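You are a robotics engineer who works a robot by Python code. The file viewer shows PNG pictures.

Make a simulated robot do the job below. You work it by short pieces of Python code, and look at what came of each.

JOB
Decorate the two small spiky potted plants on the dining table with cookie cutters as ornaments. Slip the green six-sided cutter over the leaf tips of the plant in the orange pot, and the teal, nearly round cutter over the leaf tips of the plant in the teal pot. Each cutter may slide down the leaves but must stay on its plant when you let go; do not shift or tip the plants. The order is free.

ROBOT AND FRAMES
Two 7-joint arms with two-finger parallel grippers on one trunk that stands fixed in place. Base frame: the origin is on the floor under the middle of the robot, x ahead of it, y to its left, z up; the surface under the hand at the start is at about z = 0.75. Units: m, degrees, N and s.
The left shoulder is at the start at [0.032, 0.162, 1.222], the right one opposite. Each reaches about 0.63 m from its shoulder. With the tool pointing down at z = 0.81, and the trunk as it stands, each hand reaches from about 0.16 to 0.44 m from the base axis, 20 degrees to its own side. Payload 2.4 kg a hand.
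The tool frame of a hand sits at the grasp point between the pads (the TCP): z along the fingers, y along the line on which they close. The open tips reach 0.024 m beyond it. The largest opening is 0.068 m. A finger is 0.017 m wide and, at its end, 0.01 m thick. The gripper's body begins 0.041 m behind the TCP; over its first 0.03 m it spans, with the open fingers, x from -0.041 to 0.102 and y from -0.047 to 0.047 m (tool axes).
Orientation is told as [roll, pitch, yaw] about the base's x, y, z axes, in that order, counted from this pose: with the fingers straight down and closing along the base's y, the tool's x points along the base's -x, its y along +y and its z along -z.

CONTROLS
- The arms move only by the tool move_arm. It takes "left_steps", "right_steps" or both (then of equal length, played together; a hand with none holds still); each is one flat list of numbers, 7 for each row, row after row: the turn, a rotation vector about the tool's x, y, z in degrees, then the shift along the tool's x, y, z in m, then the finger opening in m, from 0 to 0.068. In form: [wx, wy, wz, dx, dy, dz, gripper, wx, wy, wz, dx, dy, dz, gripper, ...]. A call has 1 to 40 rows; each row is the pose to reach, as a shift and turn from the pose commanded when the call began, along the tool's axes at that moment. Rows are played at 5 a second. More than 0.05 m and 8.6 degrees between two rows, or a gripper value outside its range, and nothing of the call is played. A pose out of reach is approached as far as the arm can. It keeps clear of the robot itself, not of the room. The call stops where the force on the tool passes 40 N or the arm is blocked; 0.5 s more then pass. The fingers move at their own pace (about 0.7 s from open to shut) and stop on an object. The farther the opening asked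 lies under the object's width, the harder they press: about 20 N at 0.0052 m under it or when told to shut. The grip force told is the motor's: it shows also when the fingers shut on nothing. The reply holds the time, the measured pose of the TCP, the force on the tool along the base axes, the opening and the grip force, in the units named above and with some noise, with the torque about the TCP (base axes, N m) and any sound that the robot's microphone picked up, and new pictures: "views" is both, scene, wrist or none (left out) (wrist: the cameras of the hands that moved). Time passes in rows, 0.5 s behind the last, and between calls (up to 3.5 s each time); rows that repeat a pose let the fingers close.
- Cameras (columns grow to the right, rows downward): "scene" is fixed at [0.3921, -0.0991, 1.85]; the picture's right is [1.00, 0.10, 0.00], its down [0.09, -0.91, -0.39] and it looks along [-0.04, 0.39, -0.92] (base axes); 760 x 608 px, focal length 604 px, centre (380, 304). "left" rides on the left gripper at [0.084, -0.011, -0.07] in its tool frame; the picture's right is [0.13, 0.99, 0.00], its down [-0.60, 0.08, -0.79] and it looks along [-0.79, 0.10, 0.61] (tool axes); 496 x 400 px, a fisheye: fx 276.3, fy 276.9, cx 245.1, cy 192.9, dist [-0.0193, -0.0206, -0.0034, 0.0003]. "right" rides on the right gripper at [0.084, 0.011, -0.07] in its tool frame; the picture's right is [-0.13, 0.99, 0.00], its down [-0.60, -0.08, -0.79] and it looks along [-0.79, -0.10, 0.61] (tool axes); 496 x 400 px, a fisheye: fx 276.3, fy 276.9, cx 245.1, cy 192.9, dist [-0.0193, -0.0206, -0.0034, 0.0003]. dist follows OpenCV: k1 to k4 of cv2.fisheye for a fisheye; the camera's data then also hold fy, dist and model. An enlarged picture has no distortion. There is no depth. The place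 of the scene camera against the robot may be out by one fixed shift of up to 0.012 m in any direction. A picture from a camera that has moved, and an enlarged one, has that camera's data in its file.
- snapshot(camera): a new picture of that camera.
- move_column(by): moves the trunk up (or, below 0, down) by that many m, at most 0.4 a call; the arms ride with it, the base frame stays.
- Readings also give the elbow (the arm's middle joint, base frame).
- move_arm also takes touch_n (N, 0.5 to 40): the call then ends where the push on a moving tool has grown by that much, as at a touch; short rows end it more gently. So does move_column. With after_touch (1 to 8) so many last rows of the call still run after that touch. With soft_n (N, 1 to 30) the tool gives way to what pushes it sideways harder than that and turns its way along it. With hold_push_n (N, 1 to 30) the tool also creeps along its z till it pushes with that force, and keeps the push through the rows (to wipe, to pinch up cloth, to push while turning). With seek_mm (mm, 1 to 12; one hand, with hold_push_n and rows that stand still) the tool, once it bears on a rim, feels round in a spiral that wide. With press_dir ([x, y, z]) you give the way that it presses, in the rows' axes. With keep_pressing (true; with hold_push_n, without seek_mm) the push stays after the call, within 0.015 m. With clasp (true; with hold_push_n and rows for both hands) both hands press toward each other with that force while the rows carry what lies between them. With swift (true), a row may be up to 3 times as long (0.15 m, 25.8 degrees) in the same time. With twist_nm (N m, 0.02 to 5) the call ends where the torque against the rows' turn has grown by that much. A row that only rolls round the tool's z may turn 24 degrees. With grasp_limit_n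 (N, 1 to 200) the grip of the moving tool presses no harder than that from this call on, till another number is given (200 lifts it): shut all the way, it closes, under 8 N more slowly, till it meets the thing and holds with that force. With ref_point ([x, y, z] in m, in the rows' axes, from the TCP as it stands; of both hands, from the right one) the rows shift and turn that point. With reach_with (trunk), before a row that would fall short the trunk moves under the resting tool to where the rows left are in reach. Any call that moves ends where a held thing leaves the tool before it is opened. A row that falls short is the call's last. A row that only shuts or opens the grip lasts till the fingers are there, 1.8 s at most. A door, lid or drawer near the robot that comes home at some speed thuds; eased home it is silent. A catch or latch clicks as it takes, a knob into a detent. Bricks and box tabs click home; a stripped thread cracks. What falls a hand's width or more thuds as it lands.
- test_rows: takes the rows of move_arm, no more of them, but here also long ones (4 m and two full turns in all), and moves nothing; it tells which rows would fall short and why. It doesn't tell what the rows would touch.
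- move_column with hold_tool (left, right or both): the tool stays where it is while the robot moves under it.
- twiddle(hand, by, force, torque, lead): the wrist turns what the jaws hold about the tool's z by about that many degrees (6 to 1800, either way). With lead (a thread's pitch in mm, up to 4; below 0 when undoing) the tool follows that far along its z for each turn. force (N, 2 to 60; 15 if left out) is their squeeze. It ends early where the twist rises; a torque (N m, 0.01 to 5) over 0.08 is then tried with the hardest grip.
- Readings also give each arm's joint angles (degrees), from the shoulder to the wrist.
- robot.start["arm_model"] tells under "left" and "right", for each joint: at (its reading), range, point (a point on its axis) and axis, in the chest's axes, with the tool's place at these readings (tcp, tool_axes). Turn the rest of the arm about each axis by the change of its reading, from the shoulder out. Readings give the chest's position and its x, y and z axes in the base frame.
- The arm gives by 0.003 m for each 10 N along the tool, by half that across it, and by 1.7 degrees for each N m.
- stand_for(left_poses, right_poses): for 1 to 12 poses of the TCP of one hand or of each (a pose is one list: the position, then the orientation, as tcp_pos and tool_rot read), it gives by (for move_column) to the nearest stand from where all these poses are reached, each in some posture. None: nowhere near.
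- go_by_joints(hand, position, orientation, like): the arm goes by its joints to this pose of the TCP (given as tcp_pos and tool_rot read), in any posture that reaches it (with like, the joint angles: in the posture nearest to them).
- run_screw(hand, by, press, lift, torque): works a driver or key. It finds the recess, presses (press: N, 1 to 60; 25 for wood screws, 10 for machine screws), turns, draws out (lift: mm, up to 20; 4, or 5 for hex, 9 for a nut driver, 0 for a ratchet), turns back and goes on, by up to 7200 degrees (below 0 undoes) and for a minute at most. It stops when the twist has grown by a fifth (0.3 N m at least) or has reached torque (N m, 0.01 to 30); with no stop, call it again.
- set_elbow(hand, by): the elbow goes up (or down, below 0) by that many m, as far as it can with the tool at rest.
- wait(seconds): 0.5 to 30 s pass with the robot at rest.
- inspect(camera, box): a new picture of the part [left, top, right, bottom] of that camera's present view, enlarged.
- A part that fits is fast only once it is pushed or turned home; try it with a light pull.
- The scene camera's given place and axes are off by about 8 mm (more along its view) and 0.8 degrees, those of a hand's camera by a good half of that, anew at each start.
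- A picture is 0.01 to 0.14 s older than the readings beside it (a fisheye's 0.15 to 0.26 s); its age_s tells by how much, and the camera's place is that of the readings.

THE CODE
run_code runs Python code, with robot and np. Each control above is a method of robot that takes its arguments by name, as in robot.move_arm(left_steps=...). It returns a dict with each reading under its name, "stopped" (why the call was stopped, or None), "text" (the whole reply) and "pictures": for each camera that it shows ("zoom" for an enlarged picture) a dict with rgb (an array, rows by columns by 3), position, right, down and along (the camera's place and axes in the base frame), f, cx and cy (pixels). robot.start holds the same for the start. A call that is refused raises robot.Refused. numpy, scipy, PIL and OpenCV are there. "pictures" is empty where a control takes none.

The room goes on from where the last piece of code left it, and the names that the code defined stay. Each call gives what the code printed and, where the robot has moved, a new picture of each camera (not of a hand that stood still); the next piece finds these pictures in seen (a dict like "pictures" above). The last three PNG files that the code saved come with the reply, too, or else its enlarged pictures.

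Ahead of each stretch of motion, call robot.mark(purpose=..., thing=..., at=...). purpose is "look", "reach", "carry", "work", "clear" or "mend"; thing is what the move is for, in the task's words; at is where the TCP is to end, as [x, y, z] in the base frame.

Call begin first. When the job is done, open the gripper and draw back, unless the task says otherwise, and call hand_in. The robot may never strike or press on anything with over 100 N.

Request:
begin()

```text
The code runs in /workdir/runs/start0.
time: 0.0
left_tcp_pos: [0.3048, 0.2528, 1.2583]
left_tool_rot: [0.0, 0.0, 0.1]
left_force: [-1.0, 0.5, -0.5]
left_ft_torque: [0.0, -0.02, 0.04]
left_gripper_width: 0.0679
left_gripper_force: 0.1
left_joint angles: [-14.0, 129.8, 38.0, 95.6, 129.7, -99.2, 28.4]
left_elbow: [0.101, 0.3339, 1.3728]
right_tcp_pos: [0.3276, 0.0107, 1.2844]
right_tool_rot: [0.0, 0.0, 0.1]
right_force: [0.3, 0.1, -0.8]
right_ft_torque: [0.0, -0.01, -0.01]
right_gripper_width: 0.068
right_gripper_force: 0.0
right_joint angles: [123.4, 7.6, -76.5, 69.5, -65.5, 115.1, -108.9]
right_elbow: [0.2363, -0.1677, 1.3504]
trunk travel left (down, up): [-0.435, 0.414]
chest position: [0.0173, 0.0018, 1.2218]
chest axes: [[0.9985, -0.0001, -0.0538], [0.0, 1.0, -0.0017], [0.0538, 0.0017, 0.9985]]
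at 0 s; pictures: scene, right, left
```

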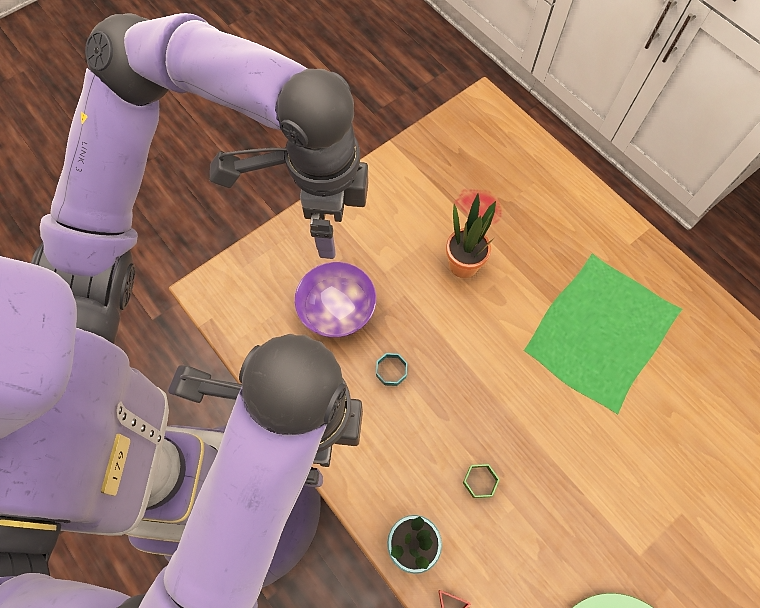

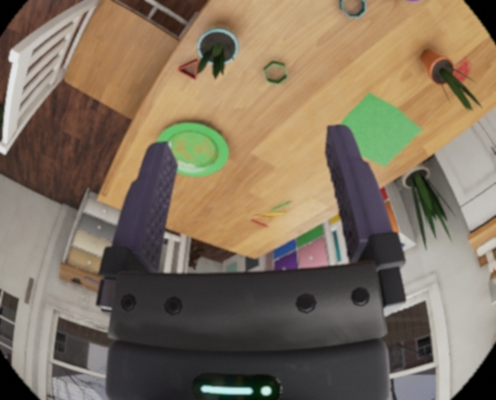

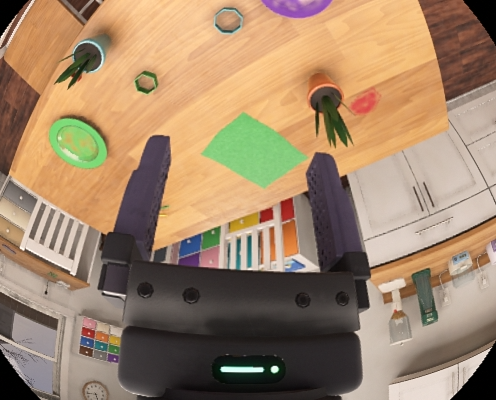

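```python
import numpy as np, cv2
from PIL import Image
print(robot.start.keys())
for k,v in robot.start['pictures'].items():
    print(k,{a:b for a,b in v.items() if a!='rgb'})
print(robot.start['arm_model'])
Z={}
def zoom(cam,box,name):
    r=robot.inspect(camera=cam,box=box)
    p=r['pictures']['zoom']; Z[name]=p
    Image.fromarray(p['rgb']).save(name+'.png')
    print(name,p['rgb'].shape,{a:b for a,b in p.items() if a!='rgb'})
    return p
zoom('scene',[410,175,535,285],'s_or')
zoom('scene',[360,495,480,605],'s_te')
zoom('scene',[360,340,520,510],'s_cut')
```

```text
dict_keys(['stopped', 'text', 'time', 'left_tcp_pos', 'left_tool_rot', 'left_force', 'left_ft_torque', 'left_gripper_width', 'left_gripper_force', 'left_joint angles', 'left_elbow', 'right_tcp_pos', 'right_tool_rot', 'right_force', 'right_ft_torque', 'right_gripper_width', 'right_gripper_force', 'right_joint angles', 'right_elbow', 'trunk travel left (down, up)', 'chest position', 'chest axes', 'pictures', 'arm_model'])
scene {'position': array([ 0.3921, -0.0991,  1.85  ]), 'right': array([0.9952, 0.0981, 0.    ]), 'down': array([ 0.0901, -0.9144, -0.3946]), 'along': array([-0.0387,  0.3927, -0.9189]), 'f': 603.6, 'cx': 380.0, 'cy': 304.0, 'age_s': 0.023}
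right {'position': array([0.2441, 0.0222, 1.3565]), 'right': array([ 0.1301,  0.9915, -0.0016]), 'down': array([ 0.6061, -0.0782,  0.7915]), 'along': array([ 0.7847, -0.104 , -0.6111]), 'f': 276.3, 'cx': 245.1, 'cy': 192.9, 'fy': 276.9, 'dist': array([-0.0193, -0.0206, -0.0034,  0.0003]), 'model': 'fisheye', 'age_s': 0.173}
left {'position': array([0.221 , 0.2442, 1.3288]), 'right': array([-1.300e-01,  9.915e-01, -2.000e-04]), 'down': array([0.6038, 0.0794, 0.7931]), 'along': array([ 0.7865,  0.1031, -0.609 ]), 'f': 276.3, 'cx': 245.1, 'cy': 192.9, 'fy': 276.9, 'dist': array([-0.0193, -0.0206, -0.0034,  0.0003]), 'model': 'fisheye', 'age_s': 0.184}
{'left': {'at': [-14.0, 129.85, 38.01, 95.63, 129.69, -99.2, 28.37], 'range': [[-66.0, 170.0], [-23.0, 147.0], [-147.0, 147.0], [2.0, 144.0], [-164.0, 164.0], [-115.0, 115.0], [-172.0, 172.0]], 'point': [[0.0148, 0.0991, 0.0003], [0.0148, 0.1602, 0.0004], [0.0257, 0.2152, 0.0452], [0.0742, 0.3333, 0.1567], [0.1411, 0.3192, 0.1884], [0.27, 0.2488, 0.2197], [0.2732, 0.249, 0.1648]], 'axis': [[0.0001, -1.0, -0.0017], [0.9713, 0.0005, -0.2378], [-0.1523, -0.7667, -0.6236], [0.4542, 0.5061, -0.7332], [-0.8586, 0.4683, -0.2087], [-0.473, -0.8805, -0.0299], [-0.0579, -0.0028, 0.9983]], 'slides': [False, False, False, False, False, False, False], 'tcp': [0.2796, 0.2493, 0.054], 'tool_axes': [[-0.9983, -0.0014, -0.0579], [-0.0016, 1.0, 0.0027], [0.0579, 0.0028, -0.9983]]}, 'right': {'at': [123.39, 7.58, -76.46, 69.48, -65.47, 115.12, -108.87], 'range': [[-66.0, 170.0], [-23.0, 147.0], [-147.0, 147.0], [2.0, 144.0], [-164.0, 164.0], [-115.0, 115.0], [-172.0, 172.0]], 'point': [[0.0148, -0.1031, 0.0], [0.0148, -0.1643, -0.0001], [0.0741, -0.1738, 0.0392], [0.2117, -0.1708, 0.1381], [0.2511, -0.1225, 0.1804], [0.2913, 0.006, 0.247], [0.2944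, 0.0061, 0.192]], 'axis': [[0.0001, -1.0, -0.0017], [0.5538, 0.0014, -0.8326], [0.8254, -0.1328, 0.5487], [-0.5641, -0.2334, 0.792], [0.2679, 0.8556, 0.443], [-0.9447, 0.3235, -0.0533], [0.0573, 0.0027, -0.9984]], 'slides': [False, False, False, False, False, False, False], 'tcp': [0.3008, 0.0064, 0.0812], 'tool_axes': [[-0.9984, 0.0, -0.0573], [-0.0002, 1.0, 0.0027], [0.0573, 0.0027, -0.9984]]}}
s_or (608, 760, 3) {'position': array([ 0.3921, -0.0991,  1.85  ]), 'right': array([0.9952, 0.0981, 0.    ]), 'down': array([ 0.0901, -0.9144, -0.3946]), 'along': array([-0.0387,  0.3927, -0.9189]), 'f': 3336.1, 'cx': -131.3, 'cy': 713.0, 'age_s': 0.023}
s_te (608, 760, 3) {'position': array([ 0.3921, -0.0991,  1.85  ]), 'right': array([0.9952, 0.0981, 0.    ]), 'down': array([ 0.0901, -0.9144, -0.3946]), 'along': array([-0.0387,  0.3927, -0.9189]), 'f': 3336.1, 'cx': 158.9, 'cy': -1055.7, 'age_s': 0.023}
s_cut (608, 760, 3) {'position': array([ 0.3921, -0.0991,  1.85  ]), 'right': array([0.9952, 0.0981, 0.    ]), 'down': array([ 0.0901, -0.9144, -0.3946]), 'along': array([-0.0387,  0.3927, -0.9189]), 'f': 2158.6, 'cx': 165.4, 'cy': -128.8, 'age_s': 0.023}
at 0 s; pictures: s_or.png, s_te.png, s_cut.png
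```

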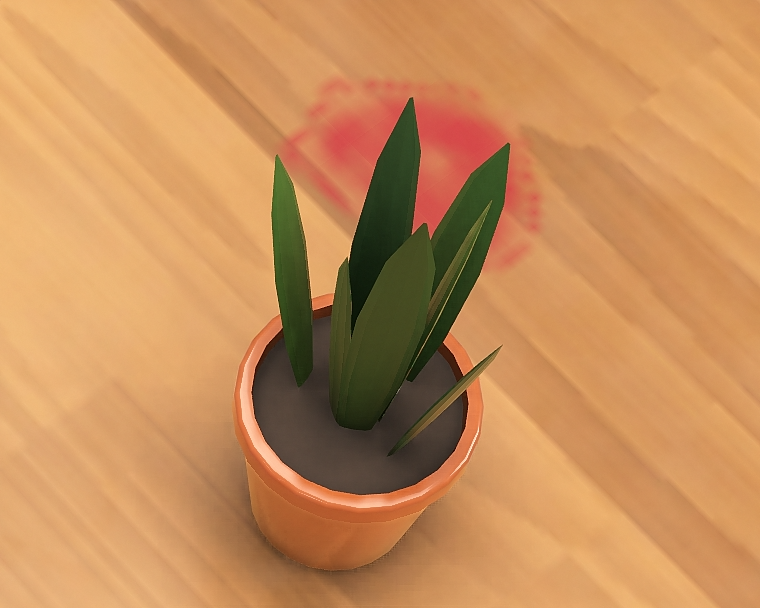

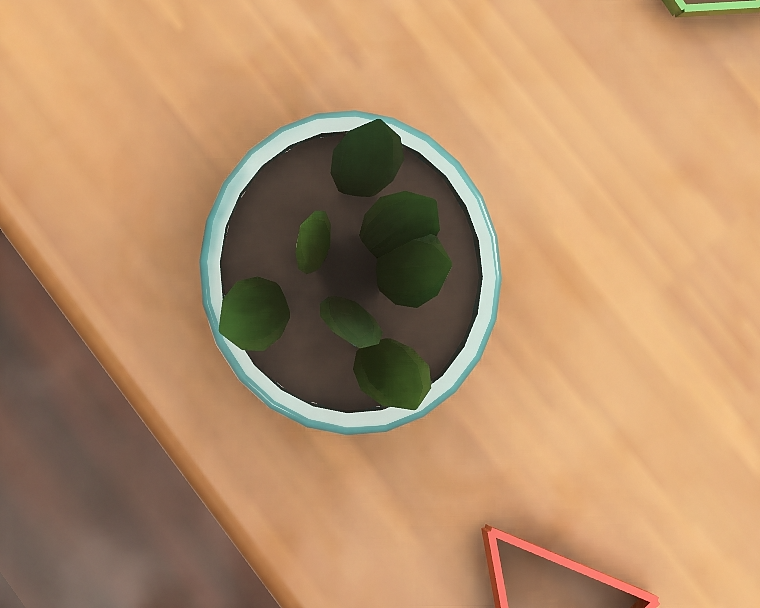

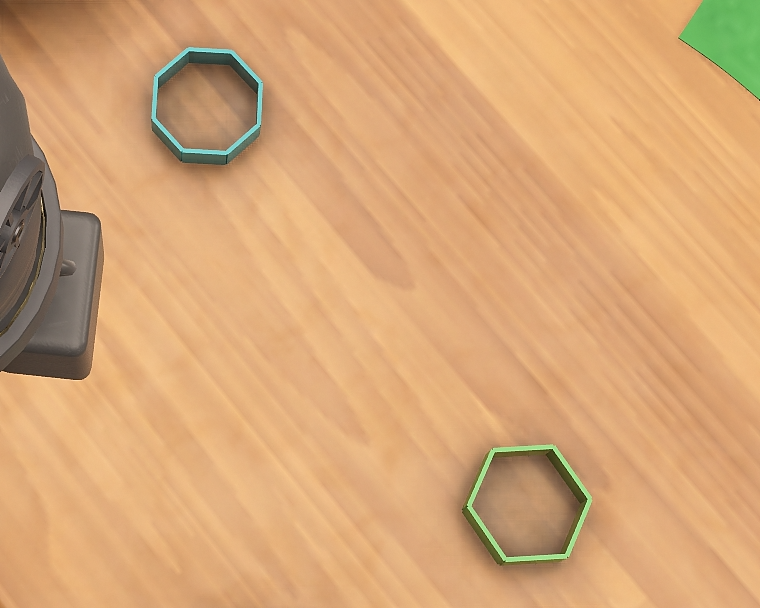

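```python
zoom('left',[290,65,380,155],'l_or')
zoom('right',[410,40,490,115],'r_or')
zoom('left',[45,25,125,95],'l_te')
```

```text
l_or (496, 496, 3) {'position': array([0.221 , 0.2442, 1.3288]), 'right': array([-1.300e-01,  9.915e-01, -2.000e-04]), 'down': array([0.6038, 0.0794, 0.7931]), 'along': array([ 0.7865,  0.1031, -0.609 ]), 'f': 1169.7, 'cx': -193.5, 'cy': 655.1, 'age_s': 0.184}
r_or (496, 496, 3) {'position': array([0.2441, 0.0222, 1.3565]), 'right': array([ 0.1301,  0.9915, -0.0016]), 'down': array([ 0.6061, -0.0782,  0.7915]), 'along': array([ 0.7847, -0.104 , -0.6111]), 'f': 493.3, 'cx': -352.7, 'cy': 595.1, 'age_s': 0.173}
l_te (496, 496, 3) {'position': array([0.221 , 0.2442, 1.3288]), 'right': array([-1.300e-01,  9.915e-01, -2.000e-04]), 'down': array([0.6038, 0.0794, 0.7931]), 'along': array([ 0.7865,  0.1031, -0.609 ]), 'f': 747.2, 'cx': 863.2, 'cy': 758.7, 'age_s': 0.184}
at 0 s; pictures: l_or.png, r_or.png, l_te.png
```

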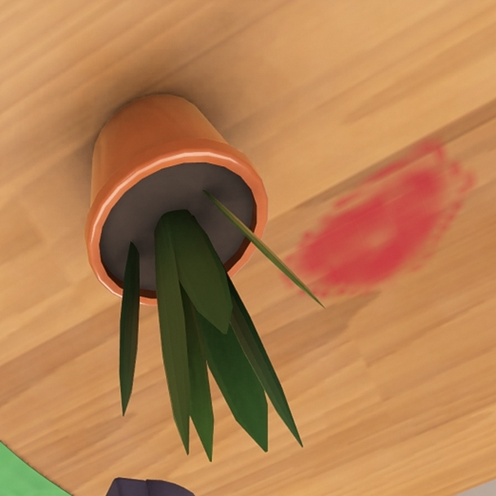

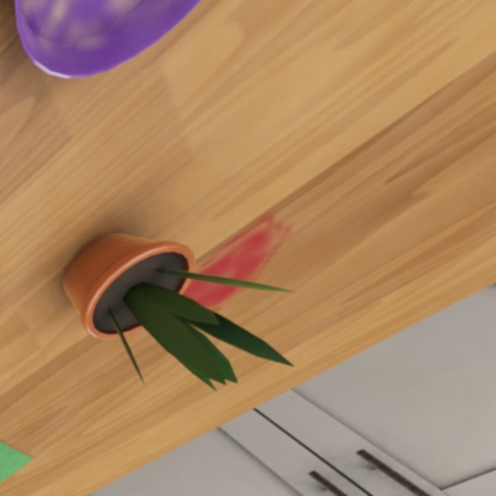

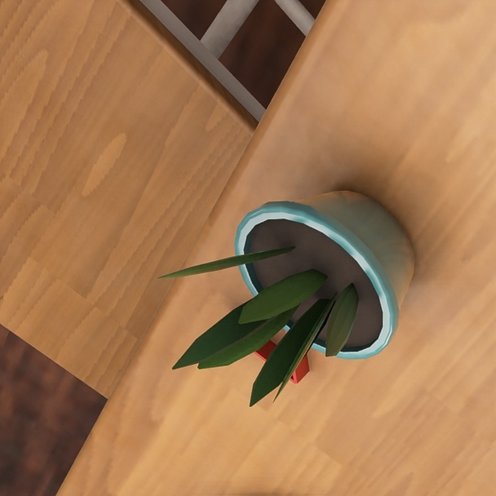

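```python
zoom('right',[180,20,255,85],'r_te')
zoom('left',[115,55,175,110],'l_hex')
zoom('left',[200,0,260,50],'l_oct')
```

```text
r_te (496, 496, 3) {'position': array([0.2441, 0.0222, 1.3565]), 'right': array([ 0.1301,  0.9915, -0.0016]), 'down': array([ 0.6061, -0.0782,  0.7915]), 'along': array([ 0.7847, -0.104 , -0.6111]), 'f': 1464.3, 'cx': 424.8, 'cy': 1099.5, 'age_s': 0.173}
l_hex (496, 496, 3) {'position': array([0.221 , 0.2442, 1.3288]), 'right': array([-1.300e-01,  9.915e-01, -2.000e-04]), 'down': array([0.6038, 0.0794, 0.7931]), 'along': array([ 0.7865,  0.1031, -0.609 ]), 'f': 1625.7, 'cx': 932.4, 'cy': 998.1, 'age_s': 0.184}
l_oct (496, 496, 3) {'position': array([0.221 , 0.2442, 1.3288]), 'right': array([-1.300e-01,  9.915e-01, -2.000e-04]), 'down': array([0.6038, 0.0794, 0.7931]), 'along': array([ 0.7865,  0.1031, -0.609 ]), 'f': 1684.9, 'cx': 363.2, 'cy': 1460.7, 'age_s': 0.184}
at 0 s; pictures: r_te.png, l_hex.png, l_oct.png
```

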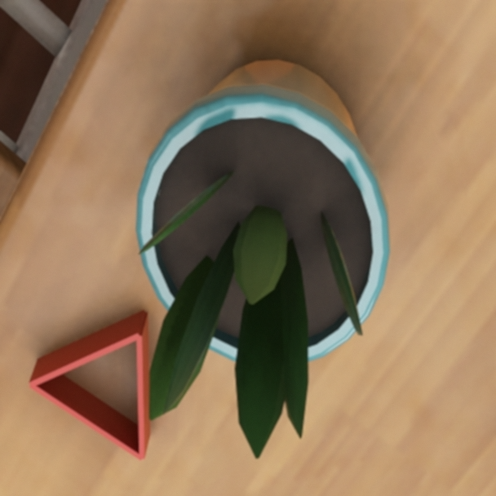

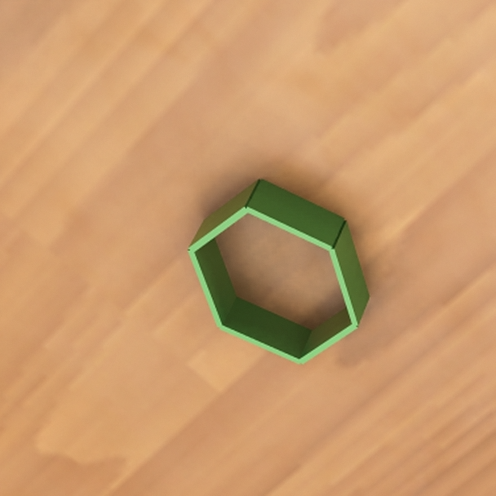

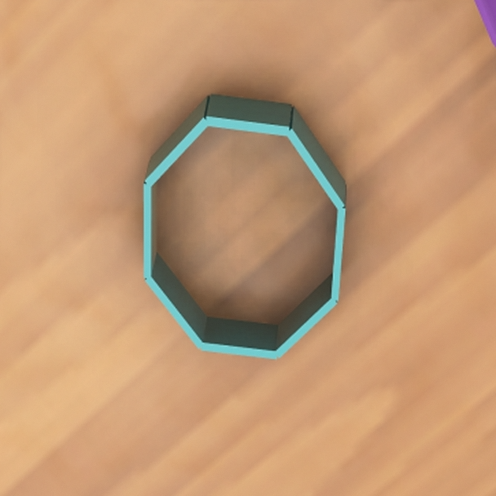

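```python
zoom('right',[245,47,305,97],'r_hex')
zoom('scene',[450,455,512,507],'s_hex')
zoom('scene',[361,344,423,396],'s_oct')
```

```text
r_hex (496, 496, 3) {'position': array([0.2441, 0.0222, 1.3565]), 'right': array([ 0.1301,  0.9915, -0.0016]), 'down': array([ 0.6061, -0.0782,  0.7915]), 'along': array([ 0.7847, -0.104 , -0.6111]), 'f': 1850.3, 'cx': 20.1, 'cy': 1137.0, 'age_s': 0.173}
s_hex (608, 760, 3) {'position': array([ 0.3921, -0.0991,  1.85  ]), 'right': array([0.9952, 0.0981, 0.    ]), 'down': array([ 0.0901, -0.9144, -0.3946]), 'along': array([-0.0387,  0.3927, -0.9189]), 'f': 7057.1, 'cx': -800.9, 'cy': -1765.5, 'age_s': 0.023}
s_oct (608, 760, 3) {'position': array([ 0.3921, -0.0991,  1.85  ]), 'right': array([0.9952, 0.0981, 0.    ]), 'down': array([ 0.0901, -0.9144, -0.3946]), 'along': array([-0.0387,  0.3927, -0.9189]), 'f': 7057.1, 'cx': 239.7, 'cy': -467.7, 'age_s': 0.023}
at 0 s; pictures: r_hex.png, s_hex.png, s_oct.png
```

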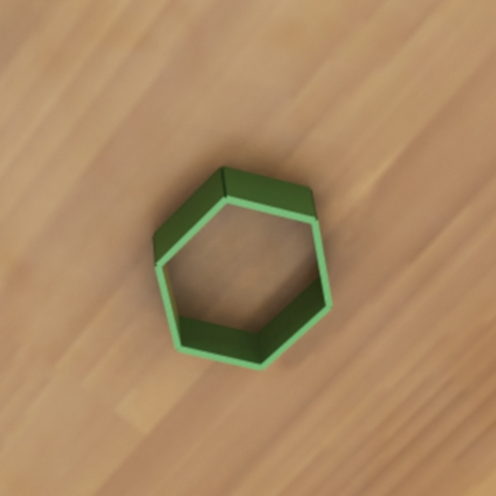

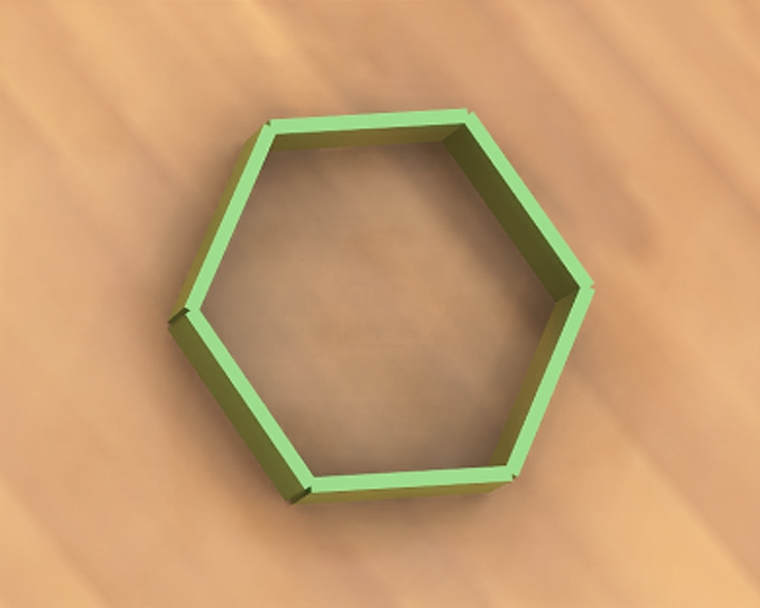

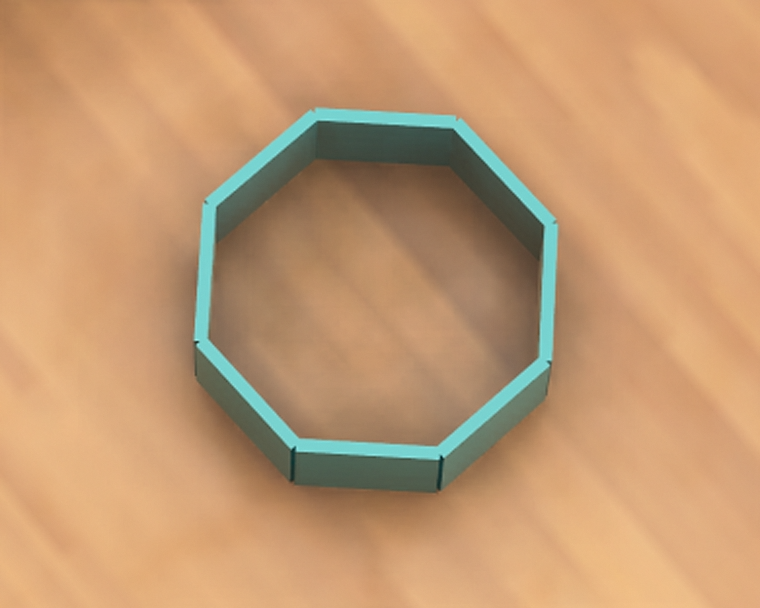

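```python
from scipy.spatial.transform import Rotation as Rot, Slerp
from scipy.optimize import least_squares
np.set_printoptions(precision=4,suppress=True,linewidth=160)
obs={}
def add(img,**k):
    for n,uv in k.items(): obs.setdefault(n,{})[img]=uv
add('s_hex',hA=(269,125),hB=(468,114),hC=(589,288),hD=(513,474),hE=(310,487),hF=(188,309),hFb=(171,321))
add('r_hex',hF=(226,198),hA=(316,221),hB=(329,307),hC=(262,368),hD=(178,349),hE=(158,264),hFb=(223,167),hAb=(312,189))
add('l_hex',hF=(247,208),hA=(333,249),hB=(356,325),hC=(302,362),hD=(222,327),hE=(190,250),hFb=(261,180),hAb=(345,221))
add('s_oct',oa=(316,112),ob=(457,120),oc=(553,223),od=(548,361),oe=(441,456),of=(295,447),og=(198,342),oh=(207,204),ogb=(197,374))
add('l_oct',og=(206,118),oh=(291,129),oa=(343,208),ob=(336,300),oc=(278,356),od=(202,348),oe=(146,278),of=(146,183),ogb=(210,96))
add('s_or',T1=(277,155),T2=(412,97),T3=(509,143),T4=(491,201),T5=(425,223),T6=(347,258),T7=(502,345))
add('l_or',T1=(325,307),T2=(302,446),T3=(266,451),T4=(211,461),T5=(188,455),T6=(226,334),T7=(124,416))
add('r_or',T1=(293,291),T2=(294,365),T3=(238,382),T4=(226,384),T5=(216,390),T6=(219,324),T7=(144,384))
add('s_te',L1=(380,120),L5=(220,331),L7=(415,408),L6=(378,342))
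add('r_te',L1=(361,335),L2=(301,438),L3=(257,458),L4=(252,304),L5=(140,252),L7=(153,418))
add('l_te',L5=(158,277),L7=(173,368),L6=(198,367),L4=(239,322),L3=(251,406),L2=(274,402),L1=(327,356))
def camR(p): 
    M=np.array([p['right'],p['down'],p['along']]).T
    u,s,vt=np.linalg.svd(M); return u@vt
corr={'s':np.zeros(6),'l':np.zeros(6),'r':np.zeros(6)}
def campose(img,c=None):
    p=Z[img]; c=(c or corr)[img[0]]; R=camR(p)
    return p['position']+R@c[:3], R@Rot.from_rotvec(c[3:]).as_matrix()
def proj(img,X,c=None):
    o,R=campose(img,c); p=Z[img]; v=(np.asarray(X)-o)@R
    if p.get('model')=='fisheye':
        r=np.hypot(v[...,0],v[...,1]); th=np.arctan2(r,v[...,2]); k=p['dist']
        td=th*(1+k[0]*th**2+k[1]*th**4+k[2]*th**6+k[3]*th**8)
        return np.stack([p['cx']+p['f']*td*v[...,0]/r,p['cy']+p['fy']*td*v[...,1]/r],-1)
    return np.stack([p['cx']+p['f']*v[...,0]/v[...,2],p['cy']+p['f']*v[...,1]/v[...,2]],-1)
def ray(img,uv):
    o,R=campose(img); p=Z[img]
    d=R@np.array([(uv[0]-p['cx'])/p['f'],(uv[1]-p['cy'])/p['f'],1]); return o,d/np.linalg.norm(d)
def onz(img,uv,z):
    o,d=ray(img,uv); return o+d*(z-o[2])/d[2]
def tri(ob):
    A=np.zeros((3,3));b=np.zeros(3)
    for i,uv in ob.items():
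        o,d=ray(i,uv); M=np.eye(3)-np.outer(d,d); A+=M;b+=M@o
    return np.linalg.solve(A,b)
def BA(verbose=True):
    global corr,P
    names=[n for n in obs if len(obs[n])>1]
    x0=np.concatenate([corr['s'],corr['l'],corr['r']]+[tri(obs[n]) for n in names])
    def res(x):
        c={'s':x[:6],'l':x[6:12],'r':x[12:18]}; r=[]
        r+=list(x[:3]/0.008)+list(x[3:6]/np.radians(.6))
        for k in (6,12): r+=list(x[k:k+3]/0.003)+list(x[k+3:k+6]/np.radians(.35))
        for j,n in enumerate(names):
            for i,uv in obs[n].items():
                r+=list((proj(i,x[18+3*j:21+3*j],c)-uv)/max(1.2,Z[i]['f']*0.0006))
        return np.array(r)
    s=least_squares(res,x0,loss='soft_l1',f_scale=2,x_scale=0.01); x=s.x
    corr={'s':x[:6],'l':x[6:12],'r':x[12:18]}
    P={n:x[18+3*j:21+3*j] for j,n in enumerate(names)}
    print({k:(v[:3],np.degrees(v[3:])) for k,v in corr.items()})
    if verbose:
        for n in names: print(n,P[n],{i:np.round(proj(i,P[n])-uv,1).tolist() for i,uv in obs[n].items()})
BA()
```

```text
{'s': (array([ 0.0033, -0.0046,  0.0042]), array([-0.5571,  0.4986, -0.0012])), 'l': (array([ 0.0009, -0.0014, -0.005 ]), array([-0.1654,  0.5695, -0.0983])), 'r': (array([-0.0007,  0.0016,  0.0043]), array([ 0.2139, -0.7331,  0.3537]))}
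hA [0.5517 0.0715 0.748 ] {'s_hex': [1.0, -1.3], 'r_hex': [-0.2, -0.4], 'l_hex': [-0.1, 0.3]}
hB [0.5817 0.0755 0.7475] {'s_hex': [-0.2, 2.5], 'r_hex': [0.3, -0.6], 'l_hex': [-0.0, 0.7]}
hC [0.601  0.0521 0.7465] {'s_hex': [1.6, 0.0], 'r_hex': [0.1, -0.7], 'l_hex': [-0.3, 0.5]}
hD [0.5904 0.0239 0.7459] {'s_hex': [2.0, 1.8], 'r_hex': [0.8, -0.5], 'l_hex': [-0.5, 0.2]}
hE [0.5594 0.0192 0.747 ] {'s_hex': [-1.7, -0.2], 'r_hex': [-0.1, 0.8], 'l_hex': [0.3, -0.5]}
hF [0.5404 0.043  0.7475] {'s_hex': [0.1, 0.9], 'r_hex': [0.2, -0.1], 'l_hex': [-0.1, 0.1]}
hFb [0.5401 0.0433 0.7273] {'s_hex': [-3.1, 1.8], 'r_hex': [0.1, 0.5], 'l_hex': [0.4, -0.1]}
hAb [0.5505 0.072  0.7292] {'r_hex': [0.1, 0.4], 'l_hex': [-0.0, -0.4]}
oa [0.3821 0.2645 0.7484] {'s_oct': [-0.1, 0.1], 'l_oct': [0.0, 0.0]}
ob [0.4052 0.2654 0.7484] {'s_oct': [0.1, -0.1], 'l_oct': [-0.0, -0.0]}
oc [0.4223 0.2496 0.7485] {'s_oct': [1.1, -1.1], 'l_oct': [-0.1, -0.2]}
od [0.4233 0.2264 0.7486] {'s_oct': [1.2, -1.1], 'l_oct': [-0.1, -0.2]}
oe [0.4073 0.2089 0.7486] {'s_oct': [-0.2, 0.1], 'l_oct': [0.0, 0.0]}
of [0.3839 0.208  0.7488] {'s_oct': [-0.3, 0.3], 'l_oct': [0.0, 0.0]}
og [0.3667 0.224  0.7482] {'s_oct': [-0.4, 0.3], 'l_oct': [0.0, 0.0]}
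oh [0.3661 0.2477 0.7474] {'s_oct': [1.0, -0.8], 'l_oct': [-0.1, -0.1]}
ogb [0.3665 0.2241 0.7288] {'s_oct': [-0.8, 0.6], 'l_oct': [0.1, 0.1]}
T1 [0.4783 0.4978 0.9268] {'s_or': [0.6, 0.2], 'l_or': [-0.2, -0.2], 'r_or': [0.5, 0.0]}
T2 [0.5143 0.4937 0.972 ] {'s_or': [-0.9, 0.6], 'l_or': [0.7, 0.4], 'r_or': [-0.7, 0.3]}
T3 [0.5511 0.5052 0.9338] {'s_or': [-0.7, 0.2], 'l_or': [0.5, 0.3], 'r_or': [-0.6, 0.1]}
T4 [0.5414 0.47   0.9554] {'s_or': [-3.7, -1.6], 'l_or': [1.0, -0.2], 'r_or': [-7.7, 6.1]}
T5 [0.5204 0.4452 0.9778] {'s_or': [4.1, 1.9], 'l_or': [-0.9, 0.2], 'r_or': [7.2, -5.3]}
T6 [0.5031 0.4681 0.9175] {'s_or': [-0.2, -1.6], 'l_or': [-0.4, -0.2], 'r_or': [-0.4, 0.0]}
T7 [0.5537 0.4414 0.9166] {'s_or': [0.1, -0.3], 'l_or': [-0.2, -0.3], 'r_or': [0.1, 0.3]}
L1 [ 0.4579 -0.0317  0.8844] {'s_te': [1.8, 0.3], 'r_te': [0.7, -0.4], 'l_te': [-1.1, -0.2]}
L5 [ 0.4182 -0.089   0.9018] {'s_te': [0.3, 0.5], 'r_te': [0.6, 0.3], 'l_te': [-0.3, -0.8]}
L7 [ 0.4694 -0.1024  0.8953] {'s_te': [-4.8, -1.3], 'r_te': [-3.0, 1.4], 'l_te': [19.9, 0.1]}
L6 [ 0.4593 -0.0874  0.9102] {'s_te': [1.6, -0.7], 'l_te': [-0.5, -0.8]}
L2 [ 0.4724 -0.0525  0.9147] {'r_te': [-0.1, -0.1], 'l_te': [0.0, 0.3]}
L3 [ 0.4779 -0.0679  0.9127] {'r_te': [-0.0, -0.1], 'l_te': [0.0, 0.2]}
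L4 [ 0.4375 -0.0608  0.8999] {'r_te': [-0.1, -0.3], 'l_te': [0.0, 0.7]}
at 0 s; pictures: none, as the robot has not moved
```

```python
add('r_or',T5=(226,384),T4=(216,390))
add('l_te',L6=(173,368),L7=(198,367))
BA()
print(proj('r_te',P['L6']))
for n in ['L2','L3','L4']: print(n,proj('s_te',P[n]))
print(onz('s_te',(351,272),0.81),onz('s_or',(359,397),0.81))
Z['s0']=robot.start['pictures']['scene']
for n,uv,z in [('bowl',(335,299),0.79),('bowlR',(376,299),0.79),('corner',(169,288),0.735),('corner2',(484,77),0.735),('edge',(405,607),0.735),('tri',(452,602),0.75)]: print(n,onz('s0',uv,z))
```

```text
{'s': (array([ 0.0014, -0.0012,  0.0058]), array([-0.3951,  0.5479, -0.0322])), 'l': (array([ 0.0017, -0.0007, -0.0049]), array([-0.1001,  0.443 , -0.2236])), 'r': (array([-0.0013,  0.0014,  0.0045]), array([ 0.1927, -0.669 ,  0.3483]))}
hA [0.5499 0.0712 0.7516] {'s_hex': [0.9, -1.5], 'r_hex': [-0.3, -0.4], 'l_hex': [-0.1, 0.3]}
hB [0.5798 0.0753 0.7512] {'s_hex': [-0.4, 2.2], 'r_hex': [0.3, -0.5], 'l_hex': [0.0, 0.7]}
hC [0.599  0.052  0.7503] {'s_hex': [1.3, -0.4], 'r_hex': [-0.0, -0.6], 'l_hex': [-0.2, 0.5]}
hD [0.5884 0.0239 0.7498] {'s_hex': [1.7, 1.3], 'r_hex': [0.6, -0.4], 'l_hex': [-0.4, 0.1]}
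hE [0.5576 0.0193 0.7509] {'s_hex': [-1.9, -0.7], 'r_hex': [-0.3, 0.8], 'l_hex': [0.4, -0.6]}
hF [0.5387 0.0429 0.7513] {'s_hex': [-0.0, 0.5], 'r_hex': [0.1, -0.1], 'l_hex': [-0.0, 0.1]}
hFb [0.5384 0.0432 0.7313] {'s_hex': [-3.6, 1.7], 'r_hex': [-0.0, 0.5], 'l_hex': [0.5, -0.0]}
hAb [0.5486 0.0718 0.7332] {'r_hex': [0.1, 0.3], 'l_hex': [-0.0, -0.4]}
oa [0.3813 0.2634 0.7517] {'s_oct': [-0.3, 0.2], 'l_oct': [0.0, 0.0]}
ob [0.4042 0.2643 0.7518] {'s_oct': [-0.2, 0.1], 'l_oct': [0.0, 0.0]}
oc [0.4213 0.2486 0.7518] {'s_oct': [1.0, -0.9], 'l_oct': [-0.1, -0.1]}
od [0.4223 0.2255 0.7519] {'s_oct': [1.1, -1.0], 'l_oct': [-0.1, -0.1]}
oe [0.4063 0.208  0.7519] {'s_oct': [-0.2, 0.1], 'l_oct': [0.0, 0.0]}
of [0.383  0.2072 0.752 ] {'s_oct': [-0.3, 0.2], 'l_oct': [0.0, 0.0]}
og [0.3659 0.2231 0.7515] {'s_oct': [-0.4, 0.3], 'l_oct': [0.0, 0.0]}
oh [0.3653 0.2466 0.7506] {'s_oct': [1.0, -0.7], 'l_oct': [-0.1, -0.1]}
ogb [0.3657 0.2232 0.7323] {'s_oct': [-1.2, 0.9], 'l_oct': [0.1, 0.1]}
T1 [0.4771 0.496  0.9286] {'s_or': [0.8, 0.6], 'l_or': [-0.2, -0.2], 'r_or': [0.6, -0.0]}
T2 [0.5129 0.492  0.9735] {'s_or': [-0.8, 0.6], 'l_or': [0.6, 0.4], 'r_or': [-0.6, 0.2]}
T3 [0.5496 0.5035 0.9354] {'s_or': [-0.7, 0.6], 'l_or': [0.6, 0.5], 'r_or': [-0.6, -0.0]}
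T4 [0.5414 0.4689 0.9552] {'s_or': [0.3, 0.2], 'l_or': [-0.1, -0.3], 'r_or': [0.4, 0.4]}
T5 [0.5174 0.4431 0.9811] {'s_or': [-0.2, -0.5], 'l_or': [-0.1, -0.0], 'r_or': [-0.2, -0.0]}
T6 [0.5018 0.4664 0.9193] {'s_or': [-0.1, -1.4], 'l_or': [-0.4, -0.2], 'r_or': [-0.3, -0.0]}
T7 [0.5522 0.4398 0.9183] {'s_or': [0.2, -0.3], 'l_or': [-0.2, -0.3], 'r_or': [0.2, 0.2]}
L1 [ 0.4569 -0.0316  0.8868] {'s_te': [3.0, -0.5], 'r_te': [0.4, -0.4], 'l_te': [-1.3, -0.7]}
L5 [ 0.4174 -0.0886  0.9043] {'s_te': [1.4, -0.6], 'r_te': [0.1, 0.3], 'l_te': [-0.4, -1.4]}
L7 [ 0.4699 -0.1019  0.8939] {'s_te': [1.1, -1.6], 'r_te': [-0.9, -0.1], 'l_te': [0.1, -0.2]}
L6 [ 0.4542 -0.0884  0.928 ] {'s_te': [-9.6, 2.0], 'l_te': [1.5, 3.0]}
L2 [ 0.4714 -0.0521  0.9171] {'r_te': [0.0, 0.1], 'l_te': [-0.0, -0.3]}
L3 [ 0.4768 -0.0674  0.9152] {'r_te': [0.1, 0.2], 'l_te': [-0.0, -0.4]}
L4 [ 0.4366 -0.0604  0.9025] {'r_te': [-0.0, -0.1], 'l_te': [0.0, 0.2]}
[167.413  417.9796]
L2 [441.2957 200.7996]
L3 [457.6018 265.8795]
L4 [302.9486 222.8838]
[ 0.4557 -0.0688  0.81  ] [0.521  0.4764 0.81  ]
bowl [0.2743 0.3497 0.79  ]
bowlR [0.3519 0.3574 0.79  ]
corner [-0.0669  0.3639  0.735 ]
corner2 [0.5492 0.9781 0.735 ]
edge [ 0.4512 -0.1643  0.735 ]
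tri [ 0.5262 -0.1489  0.75  ]
at 0 s; pictures: none, as the robot has not moved
```

```python
R0=np.diag([-1.,1,-1])
def R_of(rpy): return Rot.from_euler('xyz',rpy,degrees=True).as_matrix()@R0
def rpy_of(R): return Rot.from_matrix(R@R0.T).as_euler('xyz',degrees=True)
def Rt(az,t,flip=False):
    # fingers lean toward azimuth az by t degrees from straight down; flip: camera on the far/top side
    R=Rot.from_euler('z',az,degrees=True).as_matrix()@Rot.from_euler('y',-t,degrees=True).as_matrix()@R0
    return R@np.diag([-1.,-1,1]) if flip else R
def pose(p,R): return [float(v) for v in list(p)+list(rpy_of(R))]
hexc=np.mean([P['h'+k] for k in 'ABCDEF'],0); octc=np.mean([P['o'+k] for k in 'abcdefgh'],0)
print(hexc,octc)
print([ (round(np.degrees(np.arctan2(*(P['h'+k]-hexc)[[1,0]])),1),round(np.linalg.norm(P['h'+k]-hexc),4)) for k in 'ABCDEF'])
print([ (round(np.degrees(np.arctan2(*(P['o'+k]-octc)[[1,0]])),1),round(np.linalg.norm(P['o'+k]-octc),4)) for k in 'abcdefgh'])
for nm,p,az in [('hex',[.569,.047,.76],-15),('or',[.519,.47,1.0],32),('oct',[.394,.236,.76],5),('te',[.456,-.069,.95],-28)]:
    for t in (0,15,30,45,60):
        out=[]
        for fl in (False,True):
            r=robot.stand_for(left_poses=[pose(p,Rt(az,t,fl))])
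            out.append({k:v for k,v in r.items() if k not in('pictures','stopped','text')})
        print(nm,t,out)
print(r['text'])
```

```text
[0.5689 0.0474 0.7508] [0.3937 0.2358 0.7517]
[(np.float64(128.5), np.float64(0.0304)), (np.float64(68.6), np.float64(0.0299)), (np.float64(8.6), np.float64(0.0304)), (np.float64(-50.4), np.float64(0.0305)), (np.float64(-111.9), np.float64(0.0303)), (np.float64(-171.4), np.float64(0.0305))]
[(np.float64(114.3), np.float64(0.0302)), (np.float64(69.7), np.float64(0.0303)), (np.float64(24.8), np.float64(0.0304)), (np.float64(-19.9), np.float64(0.0304)), (np.float64(-65.6), np.float64(0.0305)), (np.float64(-110.4), np.float64(0.0306)), (np.float64(-155.3), np.float64(0.0306)), (np.float64(159.2), np.float64(0.0304))]
hex 0 [{'by': None}, {'by': None}]
hex 15 [{'by': None}, {'by': None}]
hex 30 [{'by': -0.4}, {'by': -0.4}]
hex 45 [{'by': -0.4}, {'by': -0.4}]
hex 60 [{'by': -0.3}, {'by': -0.3}]
or 0 [{'by': None}, {'by': None}]
or 15 [{'by': None}, {'by': None}]
or 30 [{'by': None}, {'by': None}]
or 45 [{'by': None}, {'by': None}]
or 60 [{'by': -0.2}, {'by': -0.2}]
oct 0 [{'by': -0.2}, {'by': -0.2}]
oct 15 [{'by': -0.1}, {'by': -0.1}]
oct 30 [{'by': -0.1}, {'by': -0.1}]
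oct 45 [{'by': -0.1}, {'by': -0.1}]
oct 60 [{'by': -0.1}, {'by': -0.1}]
te 0 [{'by': None}, {'by': None}]
te 15 [{'by': -0.1}, {'by': -0.1}]
te 30 [{'by': -0.1}, {'by': -0.1}]
te 45 [{'by': -0.1}, {'by': -0.1}]
te 60 [{'by': -0.1}, {'by': -0.1}]
by: -0.1
at 0 s; pictures: scene
```

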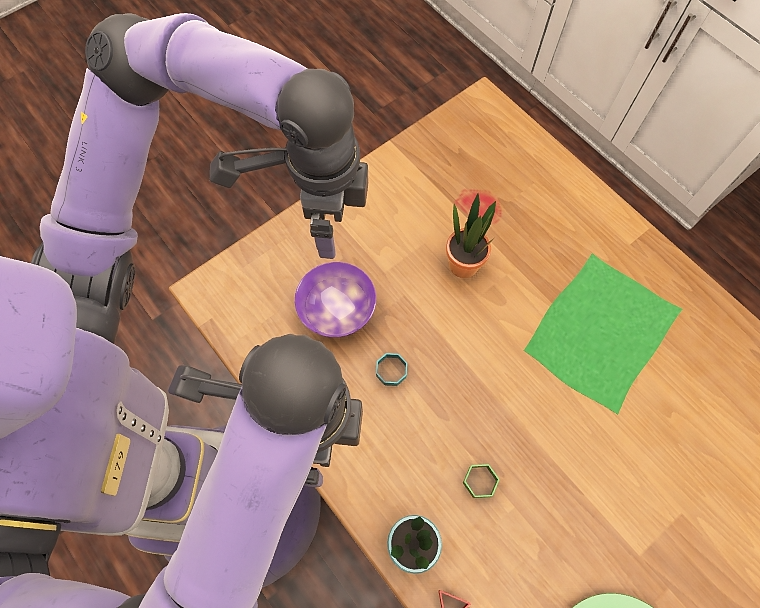

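```python
zoom('scene',[0,300,340,608],'s_body')
zoom('scene',[190,110,400,350],'s_lhand')
zoom('scene',[160,320,380,510],'s_rhand')
AM=robot.start['arm_model']
chestR=np.array(robot.start['chest axes']).T; chest0=np.array(robot.start['chest position'])
def rodr(a,th):
    K=np.array([[0,-a[2],a[1]],[a[2],0,-a[0]],[-a[1],a[0],0]]); return np.eye(3)+np.sin(th)*K+(1-np.cos(th))*K@K
for h in AM:
    m=AM[h]; m['ax']=[np.array(a)/np.linalg.norm(a) for a in m['axis']]; m['pt']=np.array(m['point']); m['rg']=np.array(m['range'])
def FK(h,q,dz=0):
    m=AM[h]; R=chestR.copy(); t=chest0+[0,0,dz]; pts=[];axs=[]
    for i in range(7):
        pts.append(R@m['pt'][i]+t); axs.append(R@m['ax'][i])
        Ri=rodr(m['ax'][i],np.radians(q[i]-m['at'][i]))
        t=t+R@(m['pt'][i]-Ri@m['pt'][i]); R=R@Ri
    return R@np.array(m['tcp'])+t, R@np.array(m['tool_axes']).T, np.array(pts), np.array(axs)
for h in ('left','right'):
    p,R,pts,_=FK(h,robot.start[h+'_joint angles']); print(p,robot.start[h+'_tcp_pos'],rpy_of(R)); print(pts, np.linalg.norm(np.diff(np.vstack([pts,p]),axis=0),axis=1))
print(np.linalg.norm(pts[3]-pts[1]),np.linalg.norm(pts[5]-pts[3]))
```

```text
s_body (608, 760, 3) {'position': array([ 0.3921, -0.0991,  1.85  ]), 'right': array([0.9952, 0.0981, 0.    ]), 'down': array([ 0.0901, -0.9144, -0.3946]), 'along': array([-0.0387,  0.3927, -0.9189]), 'f': 1191.5, 'cx': 750.1, 'cy': 7.9, 'age_s': 0.023}
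s_lhand (608, 760, 3) {'position': array([ 0.3921, -0.0991,  1.85  ]), 'right': array([0.9952, 0.0981, 0.    ]), 'down': array([ 0.0901, -0.9144, -0.3946]), 'along': array([-0.0387,  0.3927, -0.9189]), 'f': 1529.0, 'cx': 595.3, 'cy': 491.5, 'age_s': 0.023}
s_rhand (608, 760, 3) {'position': array([ 0.3921, -0.0991,  1.85  ]), 'right': array([0.9952, 0.0981, 0.    ]), 'down': array([ 0.0901, -0.9144, -0.3946]), 'along': array([-0.0387,  0.3927, -0.9189]), 'f': 1931.4, 'cx': 732.0, 'cy': -51.2, 'age_s': 0.023}
[0.2994 0.2513 1.2602] [0.3048, 0.2528, 1.2583] [-0.005  -0.2378  0.1535]
[[0.0321 0.1009 1.2211]
 [0.0321 0.162  1.2211]
 [0.0454 0.2171 1.2651]
 [0.0998 0.3355 1.3736]
 [0.1683 0.3215 1.4017]
 [0.2987 0.2513 1.4262]
 [0.299  0.2513 1.3712]] [0.0611 0.0718 0.1695 0.0754 0.1502 0.055  0.111 ]
[0.3222 0.0082 1.2866] [0.3276, 0.0107, 1.2844] [ 0.0331 -0.2421 -0.0022]
[[ 0.0321 -0.1013  1.2212]
 [ 0.0321 -0.1625  1.2212]
 [ 0.0934 -0.172   1.2573]
 [ 0.2361 -0.1689  1.3486]
 [ 0.2777 -0.1205  1.3886]
 [ 0.3215  0.0081  1.4527]
 [ 0.3217  0.0081  1.3976]] [0.0612 0.0718 0.1695 0.0753 0.1502 0.0551 0.111 ]
0.2406349714514038 0.22237740137037326
at 0 s; pictures: s_body.png, s_lhand.png, s_rhand.png
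```

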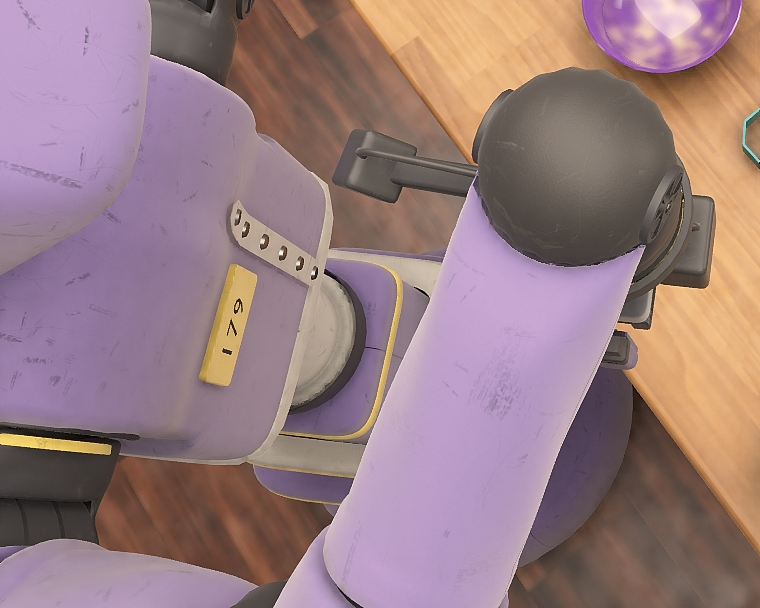

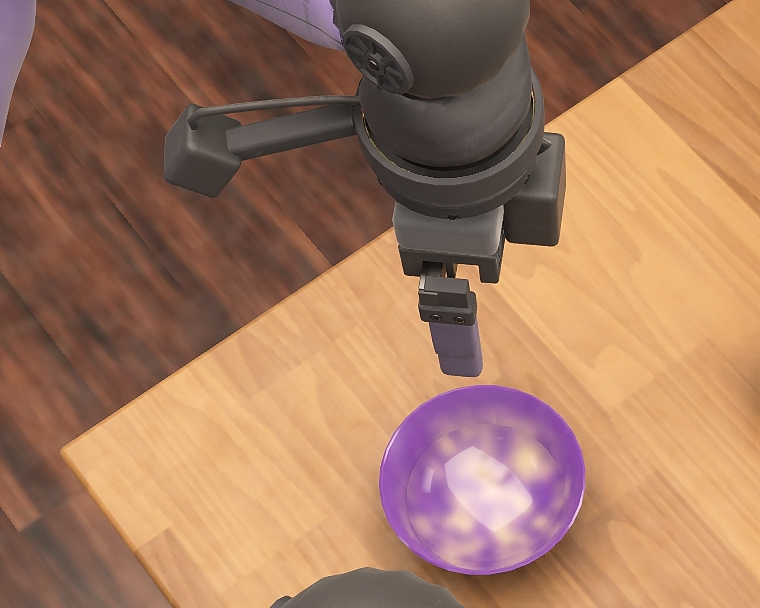

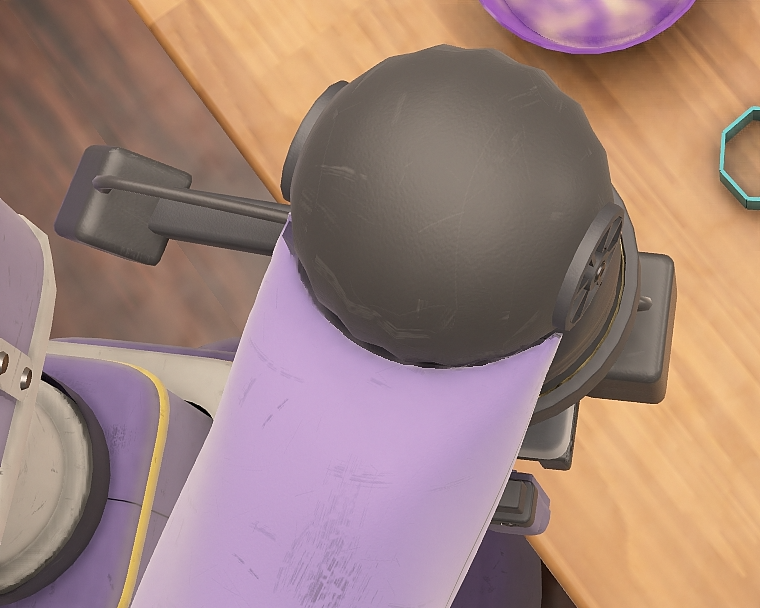

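```python
import time
t0=time.time()
for z in (1.2,1.1,1.0,0.9,0.8,0.7):
    lo,hi=0.40,0.75;b=None
    for k in range(7):
        x=(lo+hi)/2
        R=Rt(0,60,True); p=np.array([x,0.162,z])+0.166*R[:,2]
        r=robot.stand_for(left_poses=[pose(p,R)])
        if r['by'] is None: hi=x
        else: lo=x;b=r['by']
    print(z,lo,b,time.time()-t0)
for uv,z in [((330,205),1.0),((245,462),1.0),((400,280),0.85),((370,432),0.85),((400,280),0.75),((370,432),0.75)]: print(onz('s_body',uv,z))
```

```text
1.2 0.473828125 -0.1 1.0942232608795166
1.1 0.490234375 -0.2 2.3069169521331787
1.0 0.509375 -0.3 3.4294729232788086
0.9 0.533984375 -0.4 4.627366304397583
0.8 0.5421875 -0.4 5.6637938022613525
0.7 0.52578125 -0.4 6.775031805038452
[0.0817 0.0772 1.    ]
[ 0.0657 -0.0975  1.    ]
[0.0981 0.0518 0.85  ]
[ 0.0993 -0.0669  0.85  ]
[0.0685 0.0666 0.75  ]
[ 0.0698 -0.064   0.75  ]
at 0 s; pictures: scene
```

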